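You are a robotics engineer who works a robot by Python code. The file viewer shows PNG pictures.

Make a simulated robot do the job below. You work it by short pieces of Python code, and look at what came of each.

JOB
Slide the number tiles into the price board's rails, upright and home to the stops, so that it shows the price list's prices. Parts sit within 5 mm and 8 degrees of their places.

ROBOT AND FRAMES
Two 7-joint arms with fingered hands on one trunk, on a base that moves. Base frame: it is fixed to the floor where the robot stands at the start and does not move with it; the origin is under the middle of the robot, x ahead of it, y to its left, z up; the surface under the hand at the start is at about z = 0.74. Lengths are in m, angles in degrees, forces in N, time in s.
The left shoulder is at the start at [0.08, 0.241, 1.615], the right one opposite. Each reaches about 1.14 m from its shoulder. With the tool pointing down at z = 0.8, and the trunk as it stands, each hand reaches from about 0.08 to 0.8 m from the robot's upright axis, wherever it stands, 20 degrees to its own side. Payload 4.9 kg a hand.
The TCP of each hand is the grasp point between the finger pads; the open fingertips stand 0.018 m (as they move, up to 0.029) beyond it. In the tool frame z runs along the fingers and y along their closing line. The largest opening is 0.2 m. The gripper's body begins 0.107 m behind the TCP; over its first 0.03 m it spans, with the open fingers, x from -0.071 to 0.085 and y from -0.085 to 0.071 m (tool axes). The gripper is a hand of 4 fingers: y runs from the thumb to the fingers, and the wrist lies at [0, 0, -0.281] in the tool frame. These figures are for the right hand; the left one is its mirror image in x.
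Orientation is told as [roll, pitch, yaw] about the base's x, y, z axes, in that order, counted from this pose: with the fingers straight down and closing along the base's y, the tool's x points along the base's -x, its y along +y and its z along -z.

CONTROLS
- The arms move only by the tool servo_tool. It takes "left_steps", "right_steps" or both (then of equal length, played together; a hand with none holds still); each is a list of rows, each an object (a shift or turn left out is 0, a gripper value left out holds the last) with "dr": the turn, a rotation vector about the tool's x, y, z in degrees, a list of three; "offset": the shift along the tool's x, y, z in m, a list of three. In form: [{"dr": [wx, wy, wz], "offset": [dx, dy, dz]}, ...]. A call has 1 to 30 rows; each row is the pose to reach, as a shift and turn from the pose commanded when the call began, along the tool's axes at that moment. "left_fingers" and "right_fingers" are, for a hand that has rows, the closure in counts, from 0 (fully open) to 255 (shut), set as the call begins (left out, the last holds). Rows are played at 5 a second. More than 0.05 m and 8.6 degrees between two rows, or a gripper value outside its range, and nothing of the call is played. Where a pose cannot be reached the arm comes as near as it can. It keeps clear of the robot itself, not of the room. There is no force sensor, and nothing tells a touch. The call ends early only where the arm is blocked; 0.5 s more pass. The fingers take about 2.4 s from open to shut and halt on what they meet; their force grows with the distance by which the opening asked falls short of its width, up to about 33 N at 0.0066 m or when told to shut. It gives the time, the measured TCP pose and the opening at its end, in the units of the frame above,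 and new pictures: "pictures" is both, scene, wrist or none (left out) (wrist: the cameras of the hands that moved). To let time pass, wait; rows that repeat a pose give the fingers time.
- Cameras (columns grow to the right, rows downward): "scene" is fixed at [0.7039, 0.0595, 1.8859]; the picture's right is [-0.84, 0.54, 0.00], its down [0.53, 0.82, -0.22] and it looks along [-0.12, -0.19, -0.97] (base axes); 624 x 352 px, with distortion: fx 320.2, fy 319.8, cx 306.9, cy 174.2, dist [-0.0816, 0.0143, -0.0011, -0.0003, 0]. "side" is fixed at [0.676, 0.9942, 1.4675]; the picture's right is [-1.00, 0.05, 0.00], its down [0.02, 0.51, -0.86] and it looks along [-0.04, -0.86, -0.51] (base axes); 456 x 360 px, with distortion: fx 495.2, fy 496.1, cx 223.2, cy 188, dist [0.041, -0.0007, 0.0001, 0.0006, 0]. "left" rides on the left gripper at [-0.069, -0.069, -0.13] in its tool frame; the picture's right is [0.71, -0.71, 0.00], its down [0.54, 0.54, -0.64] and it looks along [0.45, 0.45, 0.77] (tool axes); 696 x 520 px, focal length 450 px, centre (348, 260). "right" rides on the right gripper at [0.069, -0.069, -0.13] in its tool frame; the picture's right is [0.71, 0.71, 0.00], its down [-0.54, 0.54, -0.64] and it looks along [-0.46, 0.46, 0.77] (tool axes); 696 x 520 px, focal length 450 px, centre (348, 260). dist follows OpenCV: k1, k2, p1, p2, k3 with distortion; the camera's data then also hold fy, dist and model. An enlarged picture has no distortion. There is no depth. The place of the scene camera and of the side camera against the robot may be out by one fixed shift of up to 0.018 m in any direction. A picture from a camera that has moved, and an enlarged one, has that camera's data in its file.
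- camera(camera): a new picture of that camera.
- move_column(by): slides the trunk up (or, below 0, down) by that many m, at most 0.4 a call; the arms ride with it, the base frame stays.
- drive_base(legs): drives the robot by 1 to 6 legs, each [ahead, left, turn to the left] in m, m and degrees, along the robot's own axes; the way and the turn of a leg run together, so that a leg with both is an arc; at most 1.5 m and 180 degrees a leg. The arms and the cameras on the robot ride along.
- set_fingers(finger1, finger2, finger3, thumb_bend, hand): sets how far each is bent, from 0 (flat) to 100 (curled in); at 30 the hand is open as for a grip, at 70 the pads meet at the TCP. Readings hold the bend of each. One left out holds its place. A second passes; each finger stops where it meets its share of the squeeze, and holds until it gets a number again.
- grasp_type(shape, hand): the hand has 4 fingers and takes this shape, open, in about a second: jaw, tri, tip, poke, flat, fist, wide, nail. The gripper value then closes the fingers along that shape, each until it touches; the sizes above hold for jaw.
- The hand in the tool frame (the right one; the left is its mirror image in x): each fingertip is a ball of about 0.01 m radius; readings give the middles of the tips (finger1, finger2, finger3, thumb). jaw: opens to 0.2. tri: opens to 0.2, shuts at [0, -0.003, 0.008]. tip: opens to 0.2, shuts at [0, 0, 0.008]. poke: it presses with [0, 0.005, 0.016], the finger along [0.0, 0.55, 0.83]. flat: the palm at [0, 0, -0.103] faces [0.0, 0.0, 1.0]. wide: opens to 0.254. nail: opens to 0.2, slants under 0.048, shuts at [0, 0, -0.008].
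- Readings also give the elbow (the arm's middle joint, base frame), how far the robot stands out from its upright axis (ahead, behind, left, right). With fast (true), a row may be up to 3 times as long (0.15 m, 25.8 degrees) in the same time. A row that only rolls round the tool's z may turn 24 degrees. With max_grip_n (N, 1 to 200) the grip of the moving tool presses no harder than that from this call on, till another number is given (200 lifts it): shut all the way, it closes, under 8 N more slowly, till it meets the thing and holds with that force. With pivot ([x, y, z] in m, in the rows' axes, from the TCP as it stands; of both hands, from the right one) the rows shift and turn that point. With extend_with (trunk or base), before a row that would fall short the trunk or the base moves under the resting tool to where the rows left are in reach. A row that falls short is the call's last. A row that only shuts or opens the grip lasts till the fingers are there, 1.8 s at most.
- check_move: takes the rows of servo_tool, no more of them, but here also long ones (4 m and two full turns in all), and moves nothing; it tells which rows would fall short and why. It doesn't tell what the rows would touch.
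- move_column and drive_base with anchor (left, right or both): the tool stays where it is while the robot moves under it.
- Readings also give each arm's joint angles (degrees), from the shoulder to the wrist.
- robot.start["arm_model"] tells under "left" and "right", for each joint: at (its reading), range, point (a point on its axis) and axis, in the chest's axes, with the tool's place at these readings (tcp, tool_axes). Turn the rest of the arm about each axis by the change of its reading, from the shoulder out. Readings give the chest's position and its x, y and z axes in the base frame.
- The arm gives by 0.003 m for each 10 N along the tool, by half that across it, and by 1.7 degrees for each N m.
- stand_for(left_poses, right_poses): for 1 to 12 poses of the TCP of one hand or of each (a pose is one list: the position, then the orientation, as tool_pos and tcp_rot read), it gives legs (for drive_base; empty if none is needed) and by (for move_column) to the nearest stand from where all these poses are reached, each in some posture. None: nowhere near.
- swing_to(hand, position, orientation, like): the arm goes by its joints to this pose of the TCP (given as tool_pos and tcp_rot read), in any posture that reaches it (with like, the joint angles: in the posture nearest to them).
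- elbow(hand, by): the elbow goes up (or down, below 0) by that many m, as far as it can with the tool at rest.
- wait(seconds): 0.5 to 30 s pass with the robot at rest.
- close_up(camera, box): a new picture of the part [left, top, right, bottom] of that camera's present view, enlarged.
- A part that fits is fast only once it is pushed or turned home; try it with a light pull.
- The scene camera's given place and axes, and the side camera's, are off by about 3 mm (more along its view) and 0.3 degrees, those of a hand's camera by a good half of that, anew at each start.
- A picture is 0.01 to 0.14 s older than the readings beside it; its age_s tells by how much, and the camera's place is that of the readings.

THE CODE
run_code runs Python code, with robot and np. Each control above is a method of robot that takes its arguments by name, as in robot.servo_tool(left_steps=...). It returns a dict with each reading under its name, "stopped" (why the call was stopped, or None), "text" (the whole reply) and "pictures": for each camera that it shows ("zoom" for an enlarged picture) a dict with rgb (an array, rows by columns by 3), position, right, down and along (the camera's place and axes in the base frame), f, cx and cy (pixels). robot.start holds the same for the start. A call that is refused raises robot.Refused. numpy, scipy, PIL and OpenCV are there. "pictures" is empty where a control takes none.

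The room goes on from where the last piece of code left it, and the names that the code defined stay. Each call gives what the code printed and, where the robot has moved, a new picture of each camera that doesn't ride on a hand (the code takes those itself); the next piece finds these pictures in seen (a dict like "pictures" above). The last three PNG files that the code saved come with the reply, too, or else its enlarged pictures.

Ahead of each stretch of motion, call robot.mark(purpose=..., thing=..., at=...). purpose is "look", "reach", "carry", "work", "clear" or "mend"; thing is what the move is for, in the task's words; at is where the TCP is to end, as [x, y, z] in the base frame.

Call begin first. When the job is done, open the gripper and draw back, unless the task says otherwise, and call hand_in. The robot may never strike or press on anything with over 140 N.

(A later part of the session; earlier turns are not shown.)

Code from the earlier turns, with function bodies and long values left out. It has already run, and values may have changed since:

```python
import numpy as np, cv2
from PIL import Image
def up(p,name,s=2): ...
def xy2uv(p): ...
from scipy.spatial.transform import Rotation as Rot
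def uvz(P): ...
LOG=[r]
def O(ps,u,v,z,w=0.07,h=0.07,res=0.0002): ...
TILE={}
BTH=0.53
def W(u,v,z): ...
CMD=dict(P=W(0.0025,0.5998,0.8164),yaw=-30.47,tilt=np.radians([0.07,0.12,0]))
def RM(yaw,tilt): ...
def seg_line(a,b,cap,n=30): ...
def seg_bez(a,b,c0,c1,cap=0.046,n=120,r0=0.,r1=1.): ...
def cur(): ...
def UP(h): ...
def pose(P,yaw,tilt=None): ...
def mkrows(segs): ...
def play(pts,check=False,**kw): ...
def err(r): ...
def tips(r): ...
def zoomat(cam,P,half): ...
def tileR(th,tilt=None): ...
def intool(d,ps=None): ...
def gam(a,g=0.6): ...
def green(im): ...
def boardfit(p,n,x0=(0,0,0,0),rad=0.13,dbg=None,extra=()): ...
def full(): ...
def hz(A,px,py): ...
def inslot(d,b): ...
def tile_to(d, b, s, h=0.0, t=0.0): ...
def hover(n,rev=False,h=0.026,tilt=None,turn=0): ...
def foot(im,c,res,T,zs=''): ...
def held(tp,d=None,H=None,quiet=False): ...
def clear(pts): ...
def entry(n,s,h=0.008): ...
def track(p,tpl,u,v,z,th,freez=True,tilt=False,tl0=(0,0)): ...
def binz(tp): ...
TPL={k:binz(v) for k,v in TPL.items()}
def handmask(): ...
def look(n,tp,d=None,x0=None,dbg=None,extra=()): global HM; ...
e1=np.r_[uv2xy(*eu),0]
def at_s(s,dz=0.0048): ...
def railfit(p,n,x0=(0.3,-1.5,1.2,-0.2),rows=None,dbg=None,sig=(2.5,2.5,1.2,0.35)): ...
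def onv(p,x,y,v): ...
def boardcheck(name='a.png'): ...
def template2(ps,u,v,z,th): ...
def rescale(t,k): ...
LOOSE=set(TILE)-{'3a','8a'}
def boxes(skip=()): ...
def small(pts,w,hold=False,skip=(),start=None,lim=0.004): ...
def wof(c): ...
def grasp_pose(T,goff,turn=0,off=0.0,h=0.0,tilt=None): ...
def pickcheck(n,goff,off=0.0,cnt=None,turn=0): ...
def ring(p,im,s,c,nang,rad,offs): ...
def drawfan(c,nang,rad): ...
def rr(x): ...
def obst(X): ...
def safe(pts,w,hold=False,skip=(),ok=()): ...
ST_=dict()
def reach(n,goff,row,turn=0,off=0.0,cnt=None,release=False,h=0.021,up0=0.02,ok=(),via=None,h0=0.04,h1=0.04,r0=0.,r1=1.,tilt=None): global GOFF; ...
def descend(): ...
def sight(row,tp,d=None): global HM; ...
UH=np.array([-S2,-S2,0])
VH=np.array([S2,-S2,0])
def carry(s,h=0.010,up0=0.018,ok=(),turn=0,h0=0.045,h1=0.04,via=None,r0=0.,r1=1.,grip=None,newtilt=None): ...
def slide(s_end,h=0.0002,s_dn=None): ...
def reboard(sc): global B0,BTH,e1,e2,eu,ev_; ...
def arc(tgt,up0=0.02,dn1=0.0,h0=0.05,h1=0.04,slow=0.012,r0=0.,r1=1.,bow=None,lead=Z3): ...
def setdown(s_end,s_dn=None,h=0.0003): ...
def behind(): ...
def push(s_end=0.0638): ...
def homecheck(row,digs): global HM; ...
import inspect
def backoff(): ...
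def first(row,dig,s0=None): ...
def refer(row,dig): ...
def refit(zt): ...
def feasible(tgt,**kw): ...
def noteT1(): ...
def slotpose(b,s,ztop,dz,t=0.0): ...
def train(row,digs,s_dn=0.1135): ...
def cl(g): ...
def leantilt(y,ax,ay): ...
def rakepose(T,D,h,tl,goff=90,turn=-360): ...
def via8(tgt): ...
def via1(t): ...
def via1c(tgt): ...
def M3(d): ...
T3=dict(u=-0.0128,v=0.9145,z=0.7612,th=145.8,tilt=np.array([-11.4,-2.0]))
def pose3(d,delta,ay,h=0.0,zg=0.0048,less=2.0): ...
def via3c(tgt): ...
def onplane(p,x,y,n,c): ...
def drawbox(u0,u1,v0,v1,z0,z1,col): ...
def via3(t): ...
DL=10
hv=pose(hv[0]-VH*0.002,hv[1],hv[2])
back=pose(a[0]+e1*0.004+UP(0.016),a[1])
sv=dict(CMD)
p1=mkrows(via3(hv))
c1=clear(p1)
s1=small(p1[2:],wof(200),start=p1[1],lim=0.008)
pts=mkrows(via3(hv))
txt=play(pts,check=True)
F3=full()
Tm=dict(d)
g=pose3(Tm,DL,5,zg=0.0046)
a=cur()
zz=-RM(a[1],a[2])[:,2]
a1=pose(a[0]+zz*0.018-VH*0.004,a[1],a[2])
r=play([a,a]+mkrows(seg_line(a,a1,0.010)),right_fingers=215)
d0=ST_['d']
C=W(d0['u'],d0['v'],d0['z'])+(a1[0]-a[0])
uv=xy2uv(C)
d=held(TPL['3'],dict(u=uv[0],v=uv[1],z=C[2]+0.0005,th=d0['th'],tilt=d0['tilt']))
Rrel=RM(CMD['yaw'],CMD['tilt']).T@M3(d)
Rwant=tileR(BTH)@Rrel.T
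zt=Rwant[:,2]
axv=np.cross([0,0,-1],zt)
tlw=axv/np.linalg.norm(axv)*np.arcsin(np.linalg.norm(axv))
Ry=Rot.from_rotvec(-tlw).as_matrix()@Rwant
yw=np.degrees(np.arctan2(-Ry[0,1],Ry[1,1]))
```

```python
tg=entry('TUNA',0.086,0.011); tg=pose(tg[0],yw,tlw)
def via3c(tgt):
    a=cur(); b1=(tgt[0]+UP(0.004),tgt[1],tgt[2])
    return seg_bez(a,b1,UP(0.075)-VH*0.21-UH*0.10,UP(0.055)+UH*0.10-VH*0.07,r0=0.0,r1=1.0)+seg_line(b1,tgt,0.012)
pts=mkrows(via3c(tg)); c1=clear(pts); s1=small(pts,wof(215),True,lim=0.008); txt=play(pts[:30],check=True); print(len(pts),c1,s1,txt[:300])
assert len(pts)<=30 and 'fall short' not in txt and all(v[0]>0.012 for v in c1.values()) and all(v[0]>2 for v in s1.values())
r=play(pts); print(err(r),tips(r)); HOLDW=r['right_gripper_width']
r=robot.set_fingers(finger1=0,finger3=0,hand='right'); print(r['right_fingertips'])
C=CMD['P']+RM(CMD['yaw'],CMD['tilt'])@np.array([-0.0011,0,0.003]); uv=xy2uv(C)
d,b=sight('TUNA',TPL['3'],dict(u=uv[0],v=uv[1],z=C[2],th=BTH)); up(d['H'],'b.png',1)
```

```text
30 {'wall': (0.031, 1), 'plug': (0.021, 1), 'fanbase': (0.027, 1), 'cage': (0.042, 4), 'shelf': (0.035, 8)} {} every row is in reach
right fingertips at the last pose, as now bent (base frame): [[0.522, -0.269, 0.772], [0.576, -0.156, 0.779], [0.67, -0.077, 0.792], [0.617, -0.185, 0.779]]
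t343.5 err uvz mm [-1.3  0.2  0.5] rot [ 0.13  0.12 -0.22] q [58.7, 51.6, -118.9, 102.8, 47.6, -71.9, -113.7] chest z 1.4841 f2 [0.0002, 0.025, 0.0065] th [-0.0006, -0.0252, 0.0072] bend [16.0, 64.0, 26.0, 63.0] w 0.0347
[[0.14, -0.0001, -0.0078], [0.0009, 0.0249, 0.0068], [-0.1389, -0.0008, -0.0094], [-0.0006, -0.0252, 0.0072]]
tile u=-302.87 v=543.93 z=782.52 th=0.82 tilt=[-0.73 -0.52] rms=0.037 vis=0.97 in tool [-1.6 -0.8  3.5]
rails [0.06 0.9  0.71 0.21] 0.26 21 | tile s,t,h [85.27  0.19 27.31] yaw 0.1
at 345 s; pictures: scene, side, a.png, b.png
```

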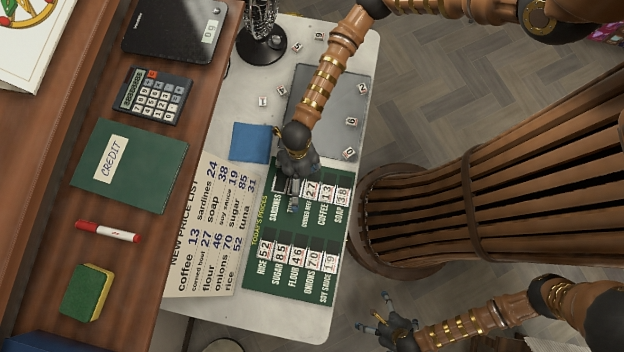

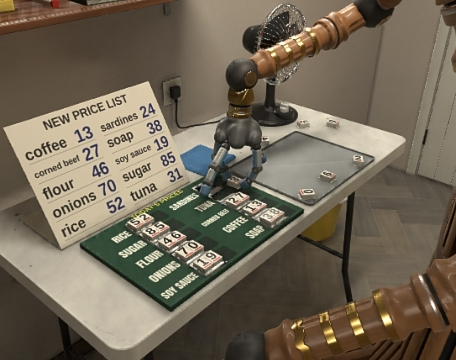

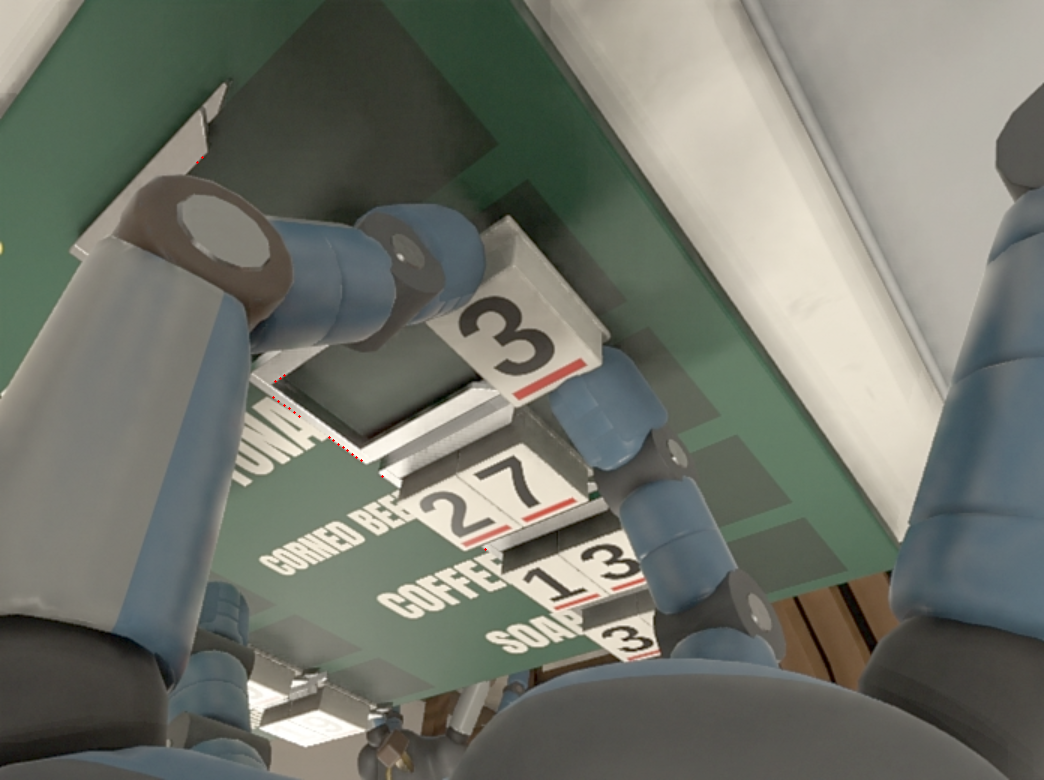

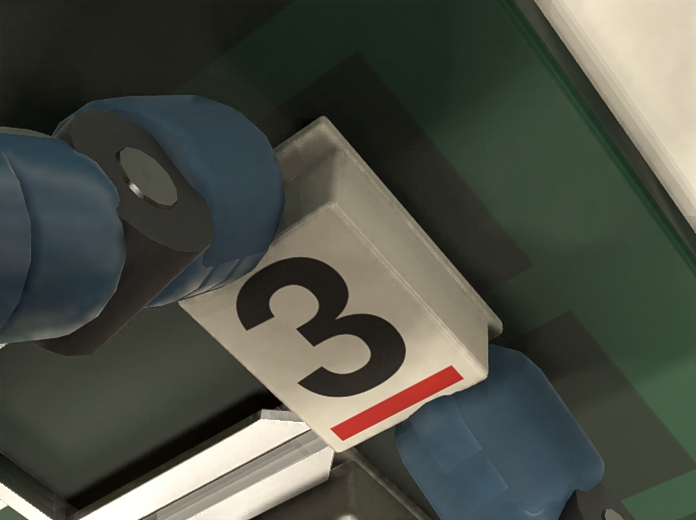

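```python
assert HOLDW<0.0375
d,b=ST_['d'],ST_['b']; p1=tile_to(d,b,0.0825,0.0004); a=cur()
r=play(mkrows(seg_bez(a,p1,np.r_[(p1[0]-a[0])[:2]*0.5,-0.002],UP(0.004),cap=0.005))); print(err(r),tips(r))
C=CMD['P']+RM(CMD['yaw'],CMD['tilt'])@intool(d,a); uv=xy2uv(C)
d,b=sight('TUNA',TPL['3'],dict(u=uv[0],v=uv[1],z=C[2],th=BTH)); up(d['H'],'b.png',1); noteT1()
print('elbow',uvz(np.array(r['right_elbow']))); print(pickcheck('1b',-90)); print(grasp_pose(TILE['1b'],-90)[1])
```

```text
t345.5 err uvz mm [-0.1  0.3  0.4] rot [ 0.07  0.03 -0.12] q [58.5, 50.4, -118.7, 101.2, 46.8, -71.4, -114.4] chest z 1.4863 f2 [0.0009, 0.0249, 0.0068] th [-0.0006, -0.0252, 0.0072] bend [0.0, 64.0, 5.0, 63.0] w 0.1296
tile u=-305.64 v=543.46 z=772.25 th=0.84 tilt=[-0.14 -0.32] rms=0.040 vis=0.97 in tool [-1.6 -0.6  3.3]
rails [ 0.2  -0.01  0.23  0.15] 0.11 22 | tile s,t,h [82.36  0.68 17.51] yaw 0.18
TUNA (np.float64(0.08235979653318404), np.float64(0.0006769225905308314))
elbow [0.092  0.4088 1.1844]
({}, {})
-30.92432988072494
at 345 s; pictures: scene, side, a.png, b.png
```

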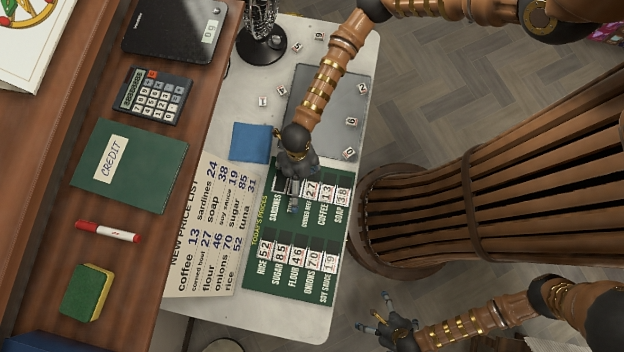

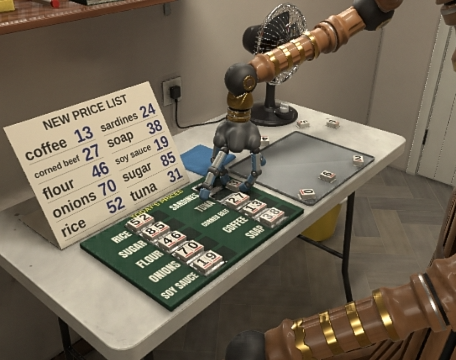

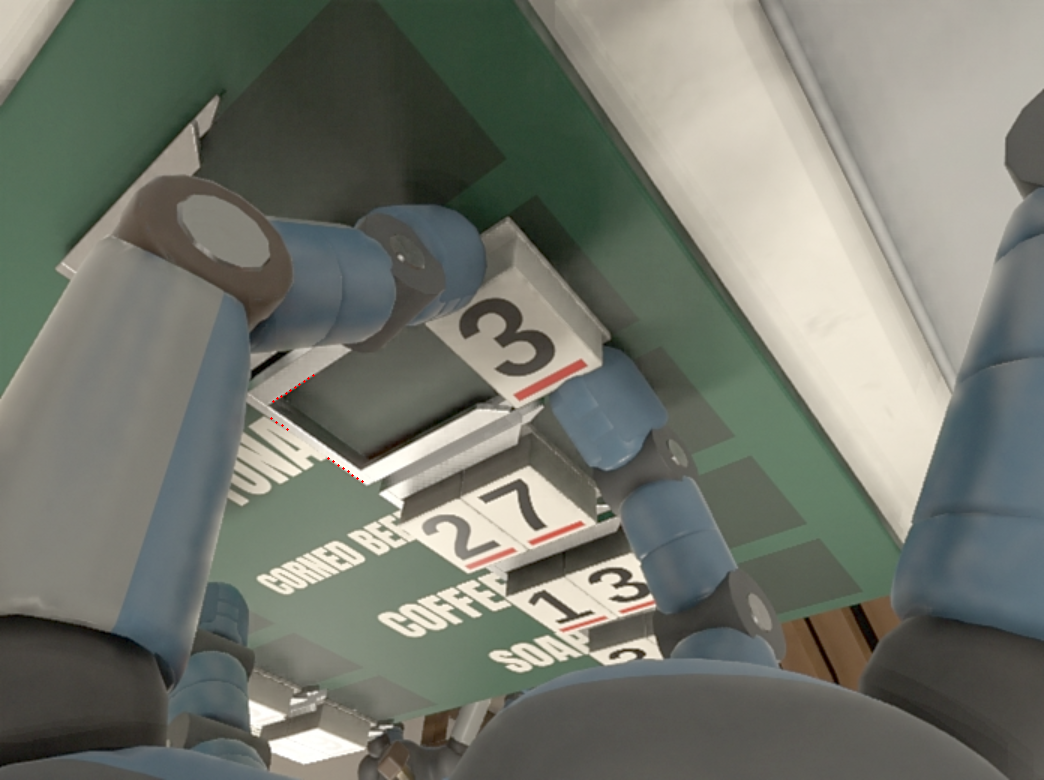

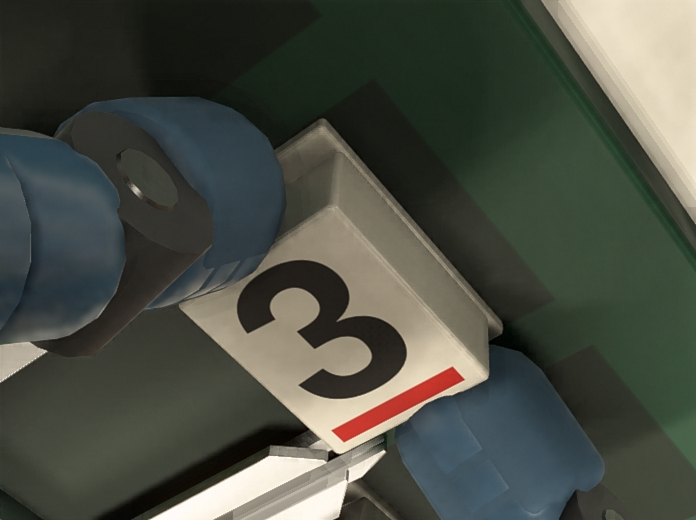

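```python
def via1b(t):
    a=cur(); a1=(a[0]+UP(0.02),a[1],a[2]); return seg_line(a,a1,0.012)+seg_bez(a1,t,UP(0.03)+UH*0.10,UP(0.04)-VH*0.04)
tgt=grasp_pose(TILE['1b'],-90,0,0,0.021); pts=mkrows(via1b(tgt)); txt=play(pts,check=True); print(txt[:200],clear(pts)); assert 'fall short' not in txt and all(v[0]>0.025 for v in clear(pts).values())
d=reach('1b',-90,'TUNA',release=True,via=via1b); up(d['H'],'b.png',1); print('elbow',uvz(np.array(LOG[-1]['right_elbow']))); assert LOG[-1]['right_fingertips'][1][1]>0.030
descend(); up(ST_['d']['H'],'c.png',1)
```

```text
every row is in reach
right fingertips at the last pose, as now bent (base frame): [[0.443, -0.406, 0.79], [0.576, -0.456, 0.775], [0.684, -0.55, 0.792], [0.551, -0.499, 0.775]] {'cage': (0.046, 15)}
rows 14 big {'cage': (0.046, 14)} small {'TUNA0': (3.0, 'f2', 1)}
t350.0 err uvz mm [ 0.8  0.2 -0.7] rot [0.27 0.07 0.12] q [66.3, 48.2, -95.7, 76.4, 49.7, -76.8, -72.5] chest z 1.4838 f2 [0.0008, 0.0322, 0.0082] th [0.0002, -0.0328, 0.0081] bend [0.0, 61.0, 0.0, 61.0] w 0.0449 [0.1439, -0.0006, -0.0104]
tile u=-61.04 v=736.68 z=757.01 th=104.03 tilt=[-0.47 -0.09] rms=0.046 vis=0.91 in tool [-0.2  0.7 24.3]
against the map -0.7 0.0 0.7 -0.0
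elbow [0.1206 0.3812 1.1839]
t351.0 err uvz mm [ 1.7  0.9 -0.1] rot [0.14 0.03 0.27] q [65.2, 47.1, -95.6, 73.3, 49.2, -74.6, -73.7] chest z 1.4838 f2 [0.0008, 0.0322, 0.0082] th [0.0002, -0.0328, 0.0081] bend [0.0, 61.0, 0.0, 61.0] w 0.0449
tile u=-62.24 v=735.81 z=757.34 th=103.87 tilt=[-0.46 -0.06] rms=0.044 vis=0.91 in tool [0.6 1.4 3.7]
at 351 s; pictures: scene, side, b.png, c.png
```

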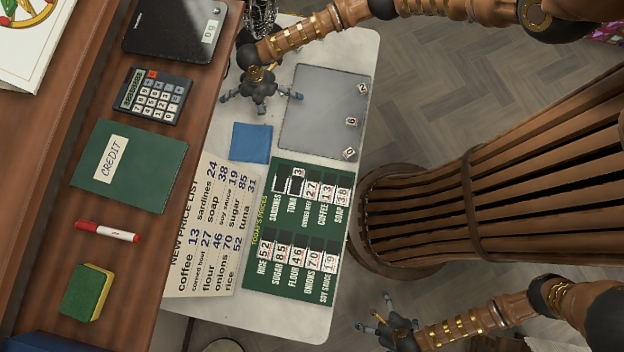

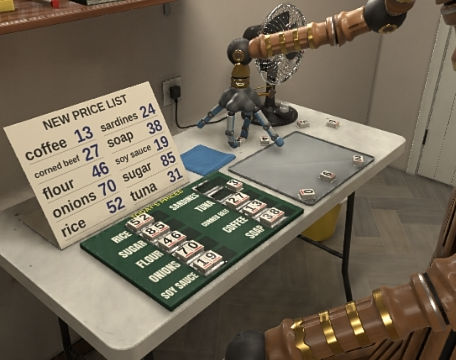

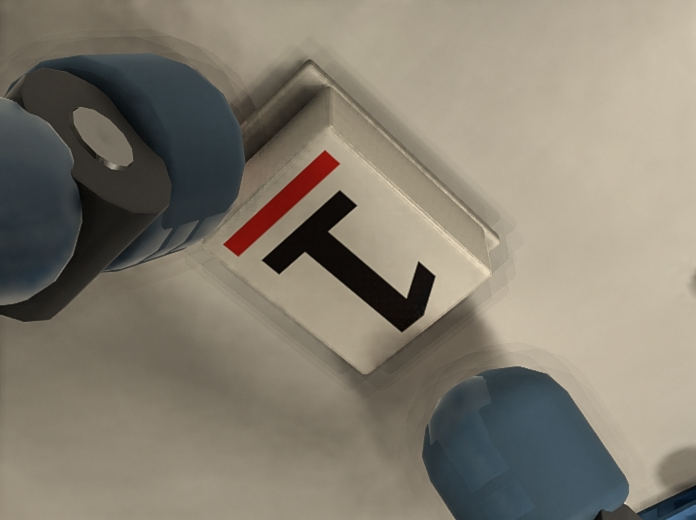

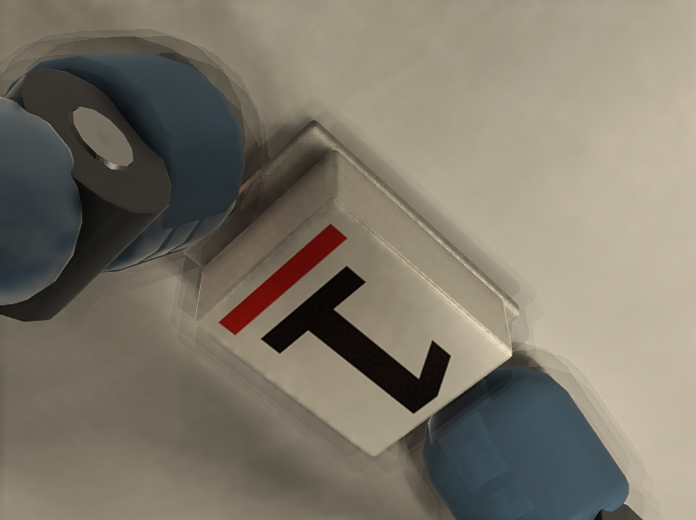

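```python
assert feasible(entry('TUNA',0.116,0.010),up0=0.018,dn1=0.006,h0=0.04,h1=0.035)
d,b=carry(0.116,h0=0.04,h1=0.035); up(d['H'],'b.png',1); HOLDW=LOG[-1]['right_gripper_width']; print('elbow',uvz(np.array(LOG[-1]['right_elbow'])),'hold width',HOLDW)
refer('TUNA','3')
```

```text
17 every row is in reach
rows 18 big {'cage': (0.047, 3)} small {} {}
t355.6 err uvz mm [-1.   0.2 -1.4] rot [-0.21  0.07  0.1 ] q [89.2, 15.4, -110.5, 103.4, 14.3, -97.6, 37.9] chest z 1.4853 f2 [0.0001, 0.0247, 0.0077] th [0.0009, -0.025, 0.0079] bend [20.0, 64.0, 26.0, 64.0] w 0.0329
[[0.1298, 0.0, -0.0007], [-0.0001, 0.0263, 0.0081], [-0.1397, 0.0005, -0.0099], [0.0009, -0.025, 0.0079]]
tile u=-271.76 v=543.29 z=781.49 th=0.76 tilt=[-0.06 -0.52] rms=0.057 vis=0.91 in tool [ 0.9 -0.4  3.4]
rails [ 0.19 -1.51  2.47 -0.03] 0.1 41 | tile s,t,h [116.26   1.76  24.52] yaw 0.29
elbow [-0.0204  0.2104  1.052 ] hold width 0.0329
first tile 3 s,t,h [81.84  0.65 16.43] yaw 1.1 rms 0.026 vis 0.97
board from first tile [-0.33 -1.55  2.49  0.  ] held tile [116.78   1.78  24.49]
at 357 s; pictures: scene, side, a.png, b.png, c.png
```

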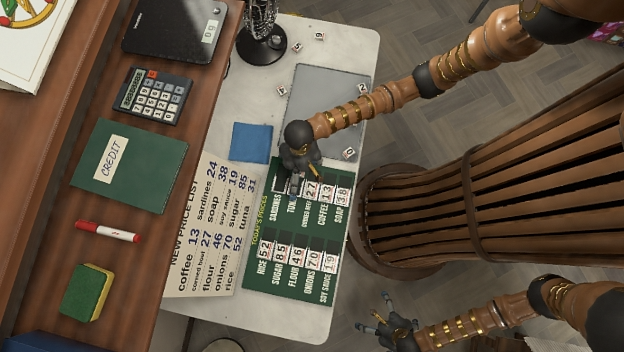

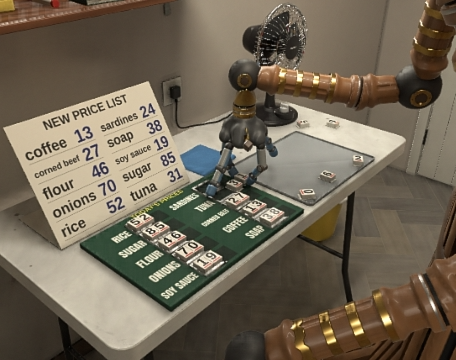

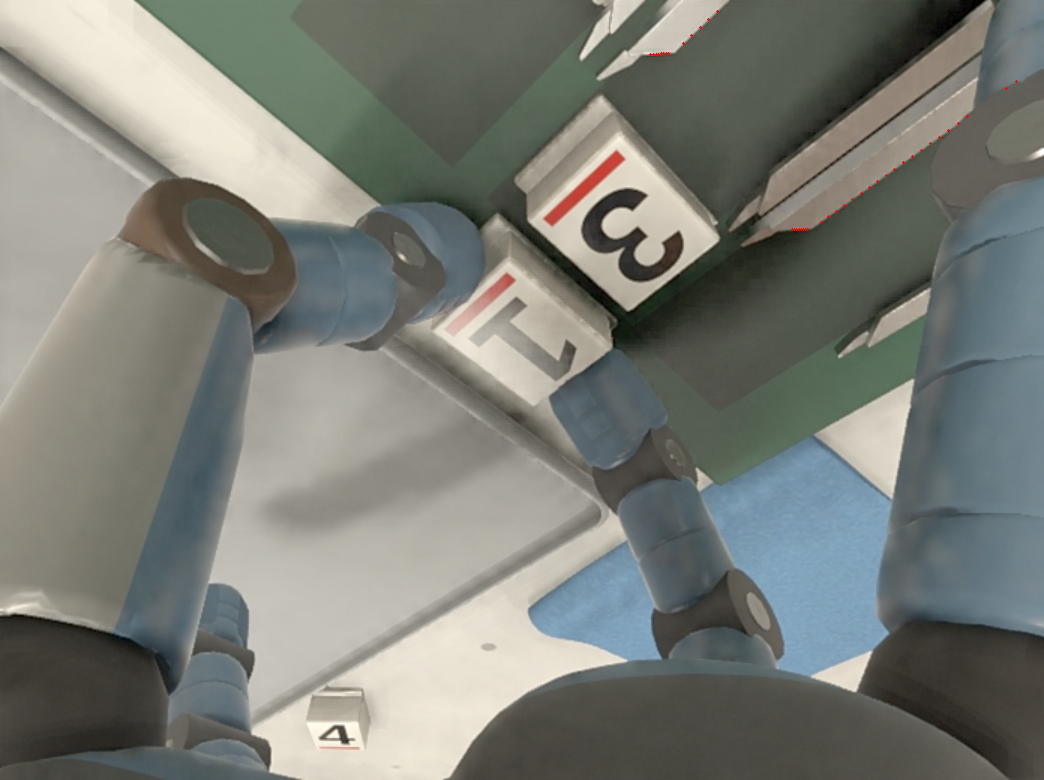

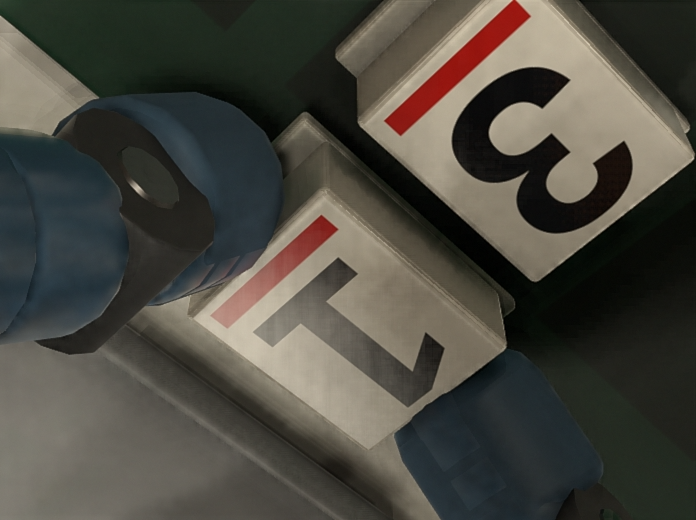

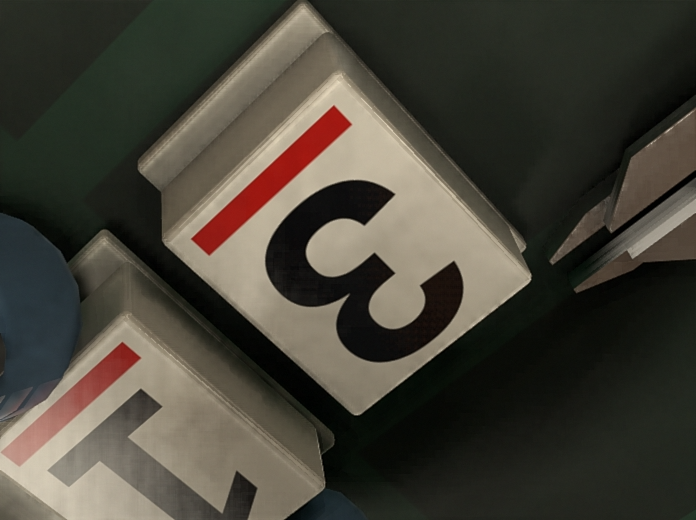

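```python
assert HOLDW<0.0375
train('TUNA','31',s_dn=0.1135); print('elbow',uvz(np.array(LOG[-1]['right_elbow'])))
for n in ('2a','4b'):
    for off in (-0.005,-0.003,0,0.003,0.005): print(n,off,[pickcheck(n,-90,off,c)[0] for c in (198,203)])
print(grasp_pose(TILE['2a'],-90)[1],grasp_pose(TILE['4b'],-90)[1],pickcheck('4b',-90)[1],pickcheck('2a',0),pickcheck('4b',0))
```

```text
t358.2 err uvz mm [-0.9  1.3 -0. ] rot [-0.14  0.14 -0.04] q [83.5, 10.6, -105.0, 100.5, 10.2, -97.6, 37.4] chest z 1.4853 f2 [-0.0001, 0.0263, 0.0081] th [0.0009, -0.025, 0.0079] bend [13.0, 64.0, 0.0, 64.0] w 0.1203
tile u=-306.85 v=541.36 z=773.50 th=0.54 tilt=[0.03 0.04] rms=0.055 vis=0.91 in tool [ 0.7 -0.2  3.6]
rails [ 0.86 -2.94  2.83  0.1 ] 0.11 81 | tile s,t,h [80.51  1.54 16.17] yaw -0.06
first tile 3 s,t,h [52.22  0.71 16.33] yaw 0.3 rms 0.026 vis 0.97
refit [ 0.84 -2.95  2.78  0.05] 0.13 81 tile [80.52  1.56 16.22] -0.01
t360.4 err uvz mm [-0.2  0.9  0.3] rot [-0.35 -0.07  0.1 ] q [88.6, 15.8, -111.1, 102.8, 14.6, -96.6, 39.0] chest z 1.4853 f2 [0.0, 0.0311, 0.0088] th [0.0001, -0.0319, 0.0077] bend [0.0, 61.0, 0.0, 61.0] w 0.0445
tile u=-307.40 v=542.00 z=773.12 th=0.52 tilt=[-0.59  0.07] rms=0.047 vis=0.91 in tool [31.5  2.2  5.2]
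rails [ 0.37 -2.28  2.37  0.02] 0.12 39 | tile s,t,h [80.44  1.54 16.25] yaw -0.0
refit [ 0.33 -2.21  2.23 -0.  ] 0.08 39 tile [80.47  1.46 16.38] 0.02
t363.4 err uvz mm [0.8 0.1 0.1] rot [-0.07  0.07 -0.  ] q [80.3, 8.0, -101.5, 99.8, 7.7, -98.1, 36.3] chest z 1.4853 [[0.1463, 0.0006, -0.0128], [-0.0014, 0.0125, 0.0082], [-0.1461, 0.0005, -0.0131], [0.0001, -0.0135, 0.0079]]
rails [-0.18 -2.11  2.25  0.09] 0.31 66
3 s,t,h [14.27  0.35 16.37] yaw 0.1 rms 0.02
1 s,t,h [42.47  0.46 16.6 ] yaw -0.3 rms 0.048
elbow [-0.0789  0.2011  1.0406]
2a -0.005 [{'rimB': (-5.8, 'th', 1)}, {'rimB': (-5.4, 'th', 1)}]
2a -0.003 [{'rimB': (-5.0, 'th', 1)}, {'rimB': (-4.4, 'th', 1)}]
2a 0 [{'rimB': (-3.1, 'th', 1)}, {'rimB': (-2.4, 'th', 1)}]
2a 0.003 [{'rimB': (-1.0, 'th', 1)}, {'rimB': (-0.1, 'th', 1)}]
2a 0.005 [{'rimB': (0.6, 'th', 1)}, {'rimB': (1.5, 'th', 1)}]
4b -0.005 [{'rimT': (-0.9, 'f2b', 1)}, {'rimT': (-0.2, 'f2b', 1)}]
4b -0.003 [{'rimT': (-1.6, 'f2b', 1)}, {'rimT': (-1.0, 'f2b', 1)}]
4b 0 [{'rimT': (-2.8, 'f2', 1)}, {'rimT': (-2.0, 'f2b', 1)}]
4b 0.003 [{'rimT': (-5.0, 'f2', 1)}, {'rimT': (-3.7, 'f2', 1)}]
4b 0.005 [{'rimT': (-6.4, 'f2', 1)}, {'rimT': (-5.1, 'f2', 1)}]
-194.75534449002353 -1.8085958853419015 {'cage': 0.027} ({'rimB': (-6.2, 'th', 1)}, {}) ({'rimT': (-2.1, 'f2b', 1)}, {'fanbase': 0.001, 'cage': 0.028})
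at 363 s; pictures: scene, side, b.png, c.png, a.png
```

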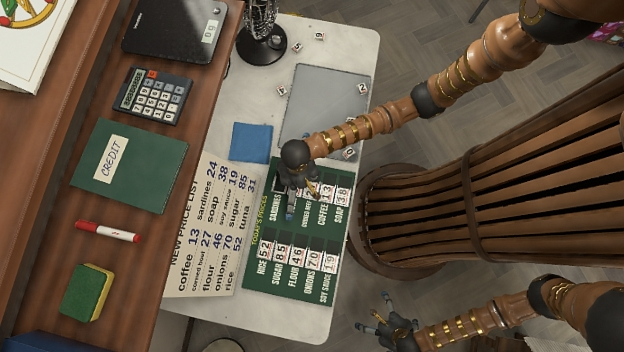

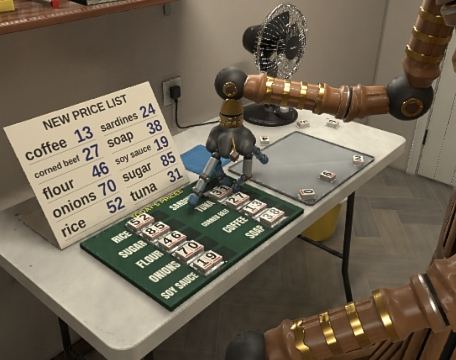

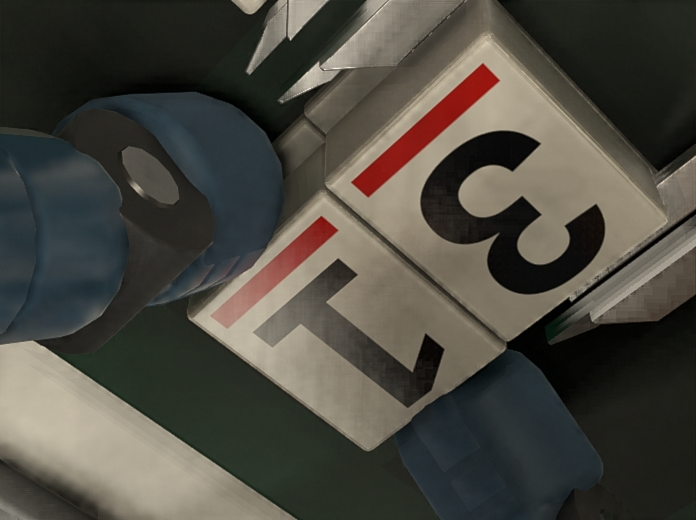

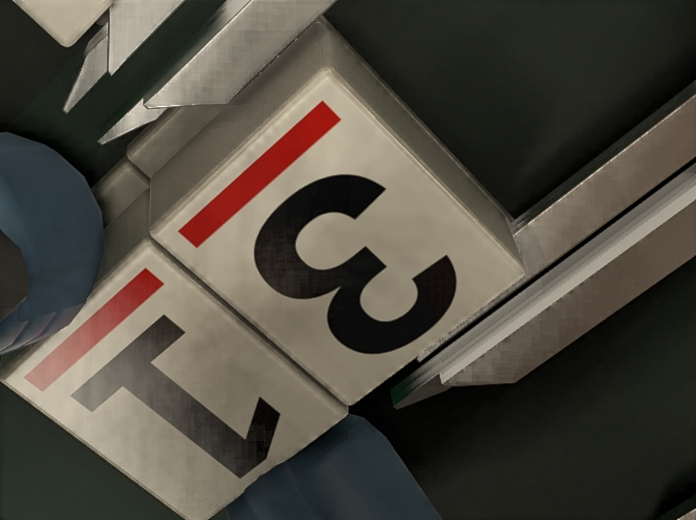

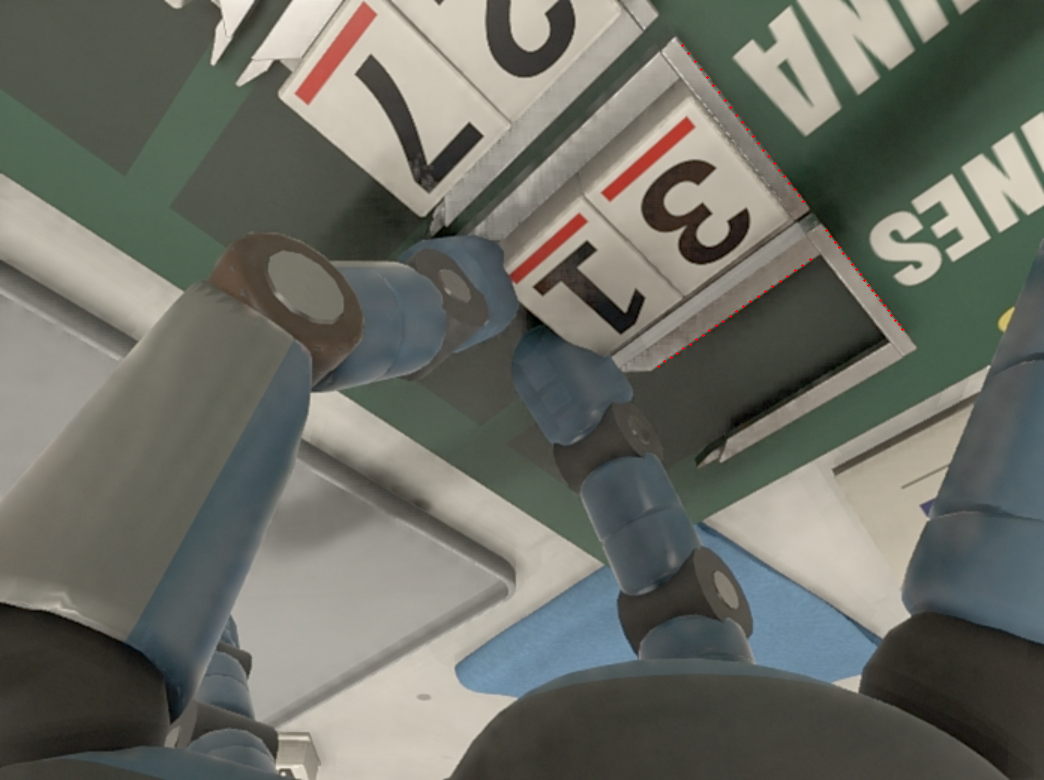

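```python
src=inspect.getsource(sight).replace("th=CMD['yaw']+45-GOFF)","th=CMD['yaw']+45-GOFF-ST_.get('dth',0))"); exec(src); ST_['dth']=0
print(pickcheck('2a',-90,0.002,200,-11),pickcheck('4b',-90,-0.003,200,-10))
r=backoff(); print(err(r))
assert feasible(grasp_pose(TILE['2a'],-90,-11,0.002,0.021),up0=0.004,h0=0.035,h1=0.035)
d=reach('2a',-90,'SARDINES',turn=-11,off=0.002,cnt=200,up0=0.004,h0=0.035,h1=0.035); up(d['H'],'b.png',1); print('elbow',uvz(np.array(LOG[-1]['right_elbow'])))
F2=full(); Image.fromarray(gam(O([F2],d['u'],d['v']-0.005,0.751,0.10,0.10,0.00014))).save('a.png')
```

```text
({'rimB': (3.8, 'th', 1)}, {}) ({'rimT': (2.2, 'f2b', 1)}, {'cage': 0.028})
t364.8 err uvz mm [-0.3 -1.   1.3] rot [-0.14 -0.    0.1 ] q [81.0, 8.9, -102.3, 102.2, 8.6, -100.1, 36.9] chest z 1.4853
13 every row is in reach
rows 11 big {} small {}
t368.4 err uvz mm [0.9 0.2 1.3] rot [ 0.13  0.05 -0.14] q [105.2, 74.5, -146.6, 118.4, 40.7, -54.6, 123.6] chest z 1.4858 f2 [0.0, 0.0312, 0.0078] th [-0.0003, -0.0324, 0.0083] bend [0.0, 61.0, 0.0, 61.0] w 0.0427 [0.1463, 0.0006, -0.0128]
tile u=70.74 v=374.85 z=759.09 th=-59.68 tilt=[-0.1   0.01] rms=0.046 vis=0.90 in tool [-1.3 -2.4 25.7]
against the map -2.5 -0.1 -0.7 0.1
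elbow [0.3094 0.1619 1.332 ]
at 368 s; pictures: scene, side, b.png, a.png
```

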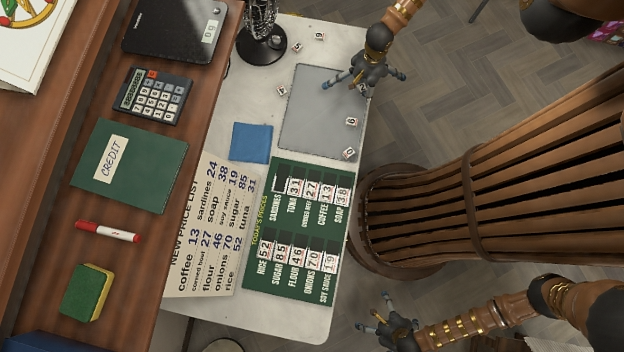

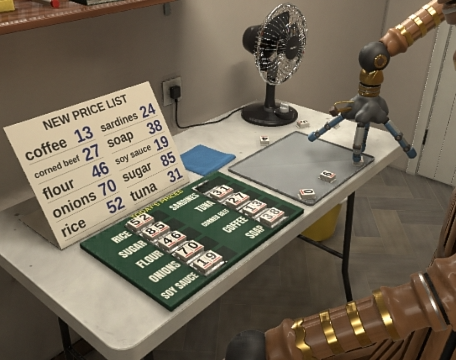

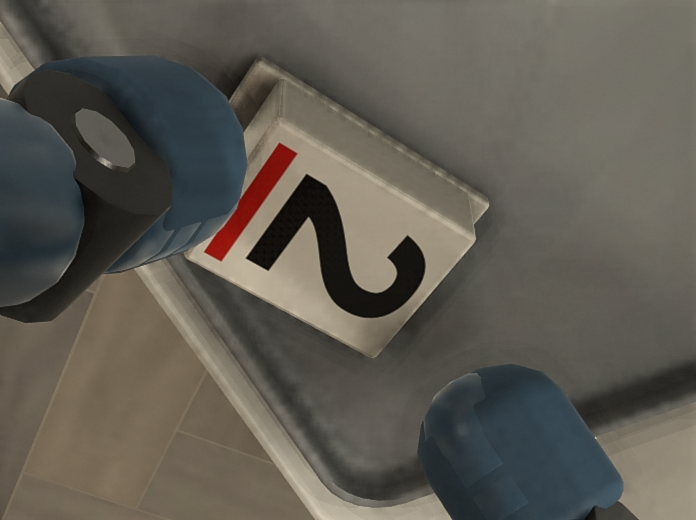

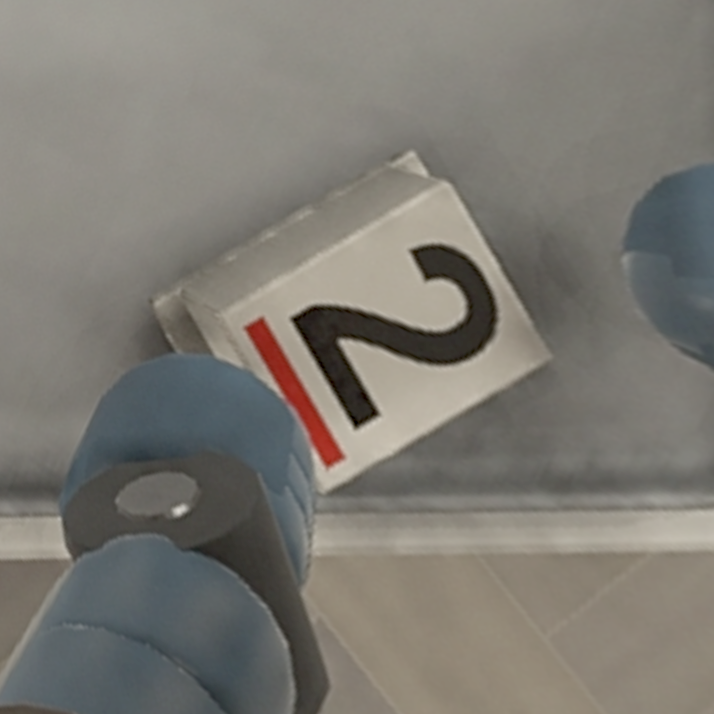

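```python
d=ST_['d']; g=grasp_pose(d,-90,-11,0.002,0.0003); tg=entry('SARDINES',0.086,0.010); tg=pose(tg[0],tg[1]-8)
p=mkrows(seg_line(cur(),g,0.008)); sv=dict(CMD); CMD.update(P=g[0],yaw=g[1],tilt=g[2]); p2=mkrows(arc(tg,up0=0.018,dn1=0.006,h0=0.045,h1=0.04)); CMD.update(sv)
print(play(p+p2,check=True)[:400]); print(LOG[-1]["right joints allow a turn about the tool's z of"])
```

```text
every row is in reach
right fingertips at the last pose, as now bent (base frame): [[0.753, -0.122, 0.798], [0.656, -0.235, 0.777], [0.521, -0.299, 0.798], [0.618, -0.185, 0.777]]
[50.0, -290.0]
at 368 s; pictures: scene, side
```

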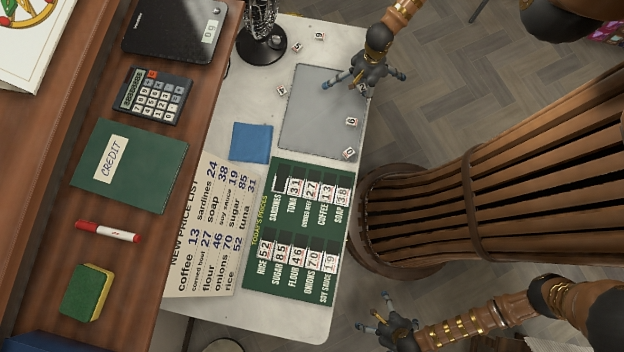

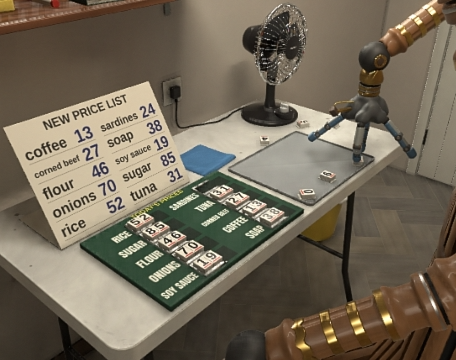

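```python
descend(); up(ST_['d']['H'],'c.png',1)
```

```text
t369.6 err uvz mm [ 0.5  0.3 -1.9] rot [ 0.13  0.05 -0.22] q [106.1, 71.6, -146.7, 115.7, 39.7, -54.8, 121.9] chest z 1.4837 f2 [0.0, 0.0312, 0.0078] th [-0.0003, -0.0324, 0.0083] bend [0.0, 61.0, 0.0, 61.0] w 0.0427
tile u=70.59 v=374.38 z=760.60 th=-59.60 tilt=[-0.05  0.03] rms=0.042 vis=0.91 in tool [-2.4 -0.3  3.1]
at 370 s; pictures: scene, side, c.png
```

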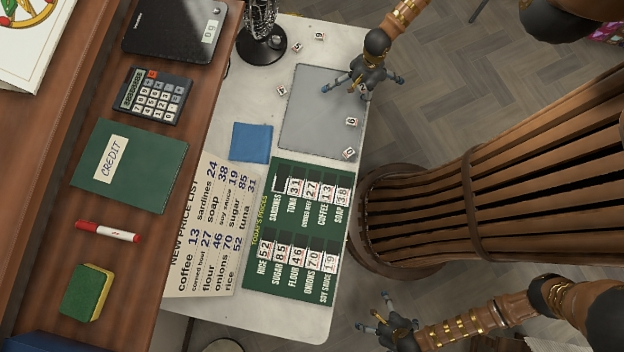

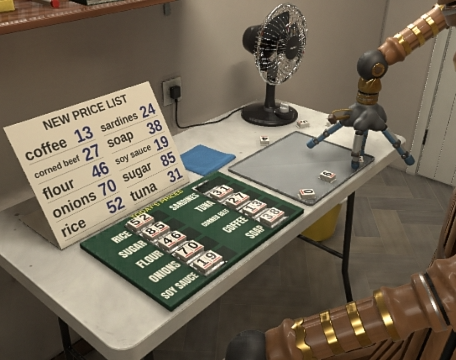

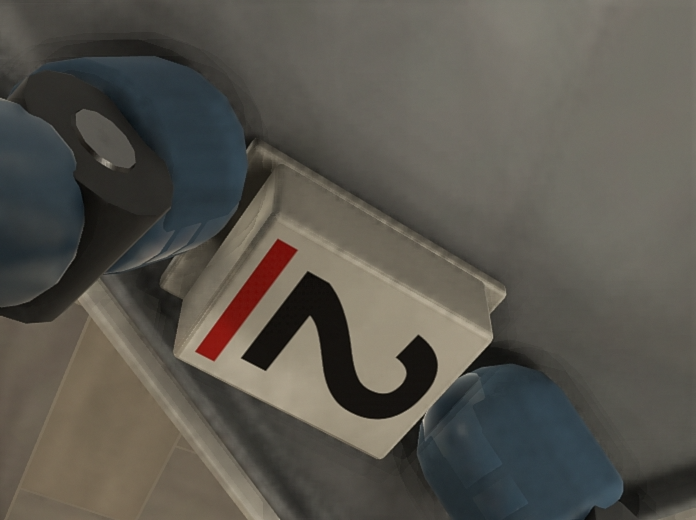

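```python
ST_['dth']=-8.0
d,b=carry(0.0875,turn=-8,via=lambda t:arc(t,up0=0.018,dn1=0.006,h0=0.045,h1=0.04,lead=VH*0.004)); up(d['H'],'b.png',1); HOLDW=LOG[-1]['right_gripper_width']; print('elbow',uvz(np.array(LOG[-1]['right_elbow'])),'hold width',HOLDW)
```

```text
rows 15 big {} small {} {}
t373.1 err uvz mm [-3.6  1.6  0.1] rot [-0.04 -0.28 -0.  ] q [44.1, 62.9, -121.3, 94.2, 57.1, -64.4, 87.5] chest z 1.4865 f2 [0.0002, 0.0258, 0.0067] th [0.0001, -0.0242, 0.0072] bend [23.0, 64.0, 26.0, 63.0] w 0.0345
[[0.1407, 0.0011, -0.01], [0.0002, 0.0258, 0.0067], [-0.1396, -0.0006, -0.0102], [0.0001, -0.0242, 0.0072]]
tile u=-299.62 v=599.67 z=782.78 th=1.29 tilt=[-1.33 -0.38] rms=0.062 vis=0.91 in tool [-2.3  0.1  2.1]
rails [ 1.83 -3.66  2.52  0.14] 0.07 33 | tile s,t,h [87.28  4.26 25.76] yaw 0.65
elbow [0.0455 0.4991 1.2654] hold width 0.0345
at 375 s; pictures: scene, side, a.png, b.png
```

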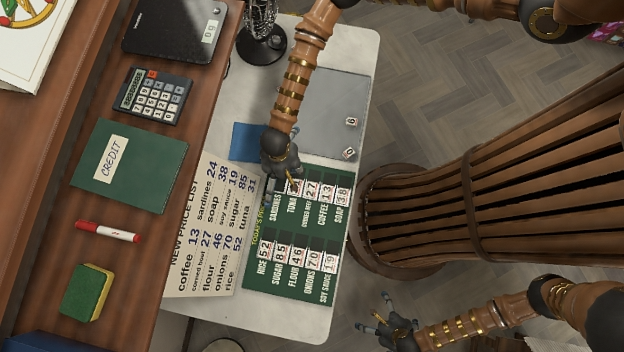

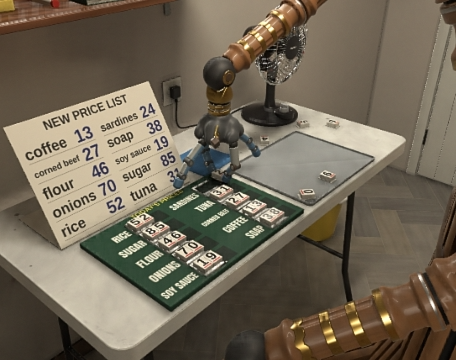

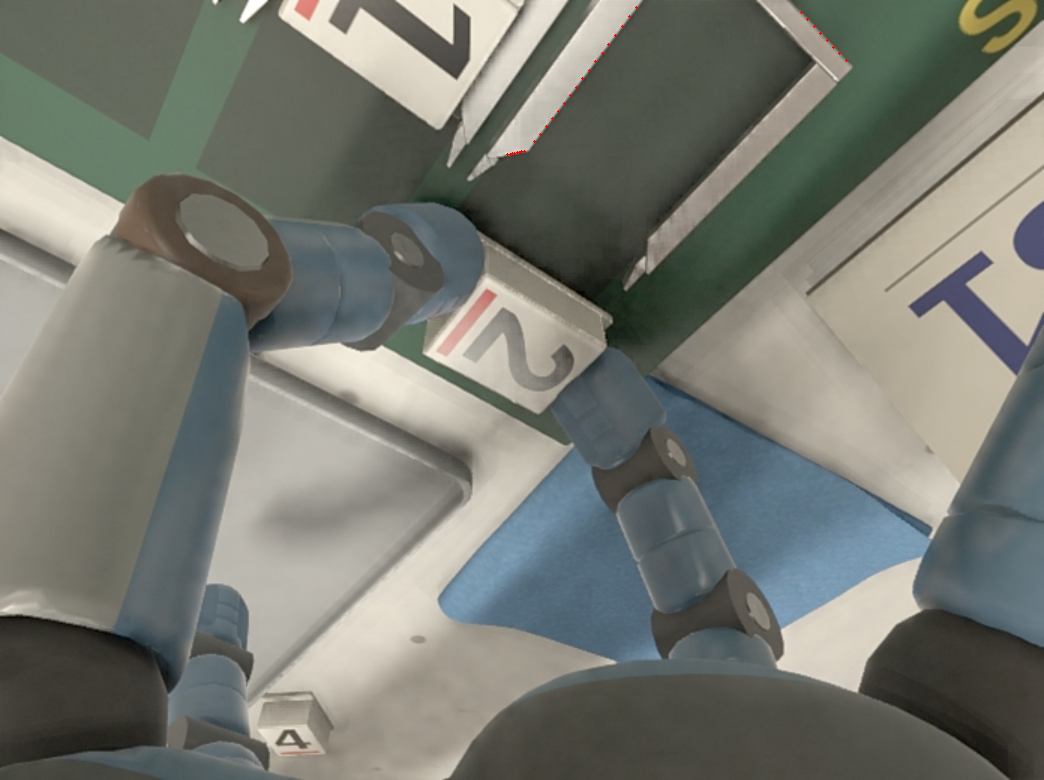

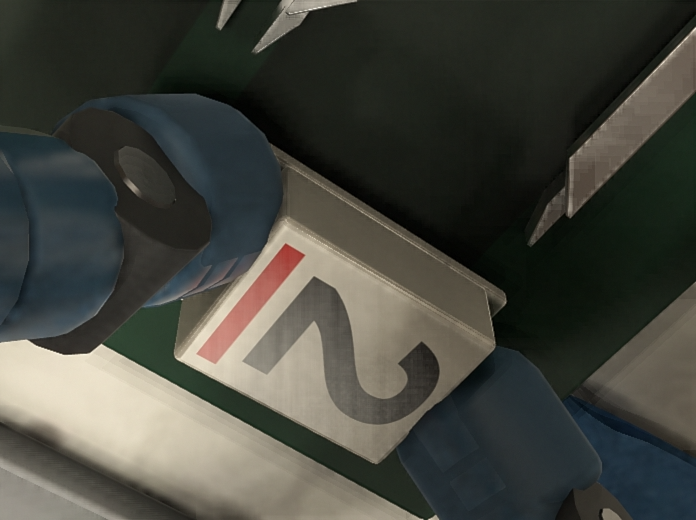

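```python
assert HOLDW<0.0375
setdown(0.0855,h=0.0002); noteT1(); up(ST_['d']['H'],'b.png',1); print('elbow',uvz(np.array(LOG[-1]['right_elbow'])))
def via4(t):
    a=cur(); a1=(a[0]+UP(0.02),a[1],a[2]); return seg_line(a,a1,0.012)+seg_bez(a1,t,UP(0.03)+UH*0.08-VH*0.02,UP(0.04)-UH*0.02)
tgt=grasp_pose(TILE['4b'],-90,-10,-0.003,0.021); pts=mkrows(via4(tgt)); txt=play(pts,check=True); print(len(pts),txt[:300],clear(pts),small(pts[2:],wof(200),start=pts[1],lim=0.008))
```

```text
t375.5 err uvz mm [-1.2  1.3  0.4] rot [ 0.06 -0.08  0.05] q [44.3, 62.0, -121.8, 93.8, 56.2, -64.1, 88.1] chest z 1.4865 f2 [0.0002, 0.0258, 0.0067] th [0.0001, -0.0242, 0.0072] bend [2.0, 64.0, 3.0, 63.0] w 0.1283
tile u=-301.40 v=595.37 z=773.66 th=0.68 tilt=[-1.35 -0.34] rms=0.062 vis=0.91 in tool [-2.2  0.1  2.1]
rails [ 0.55 -2.69  2.03  0.03] 0.1 39 | tile s,t,h [86.72 -0.97 17.14] yaw 0.15
SARDINES (np.float64(0.08672377500911735), np.float64(-0.0009668673003021865))
elbow [0.0462 0.4974 1.2593]
21 every row is in reach
right fingertips at the last pose, as now bent (base frame): [[0.345, -0.45, 0.791], [0.487, -0.454, 0.774], [0.619, -0.507, 0.792], [0.477, -0.503, 0.774]] {'cage': (0.026, 21)} {}
at 376 s; pictures: scene, side, a.png, b.png
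```

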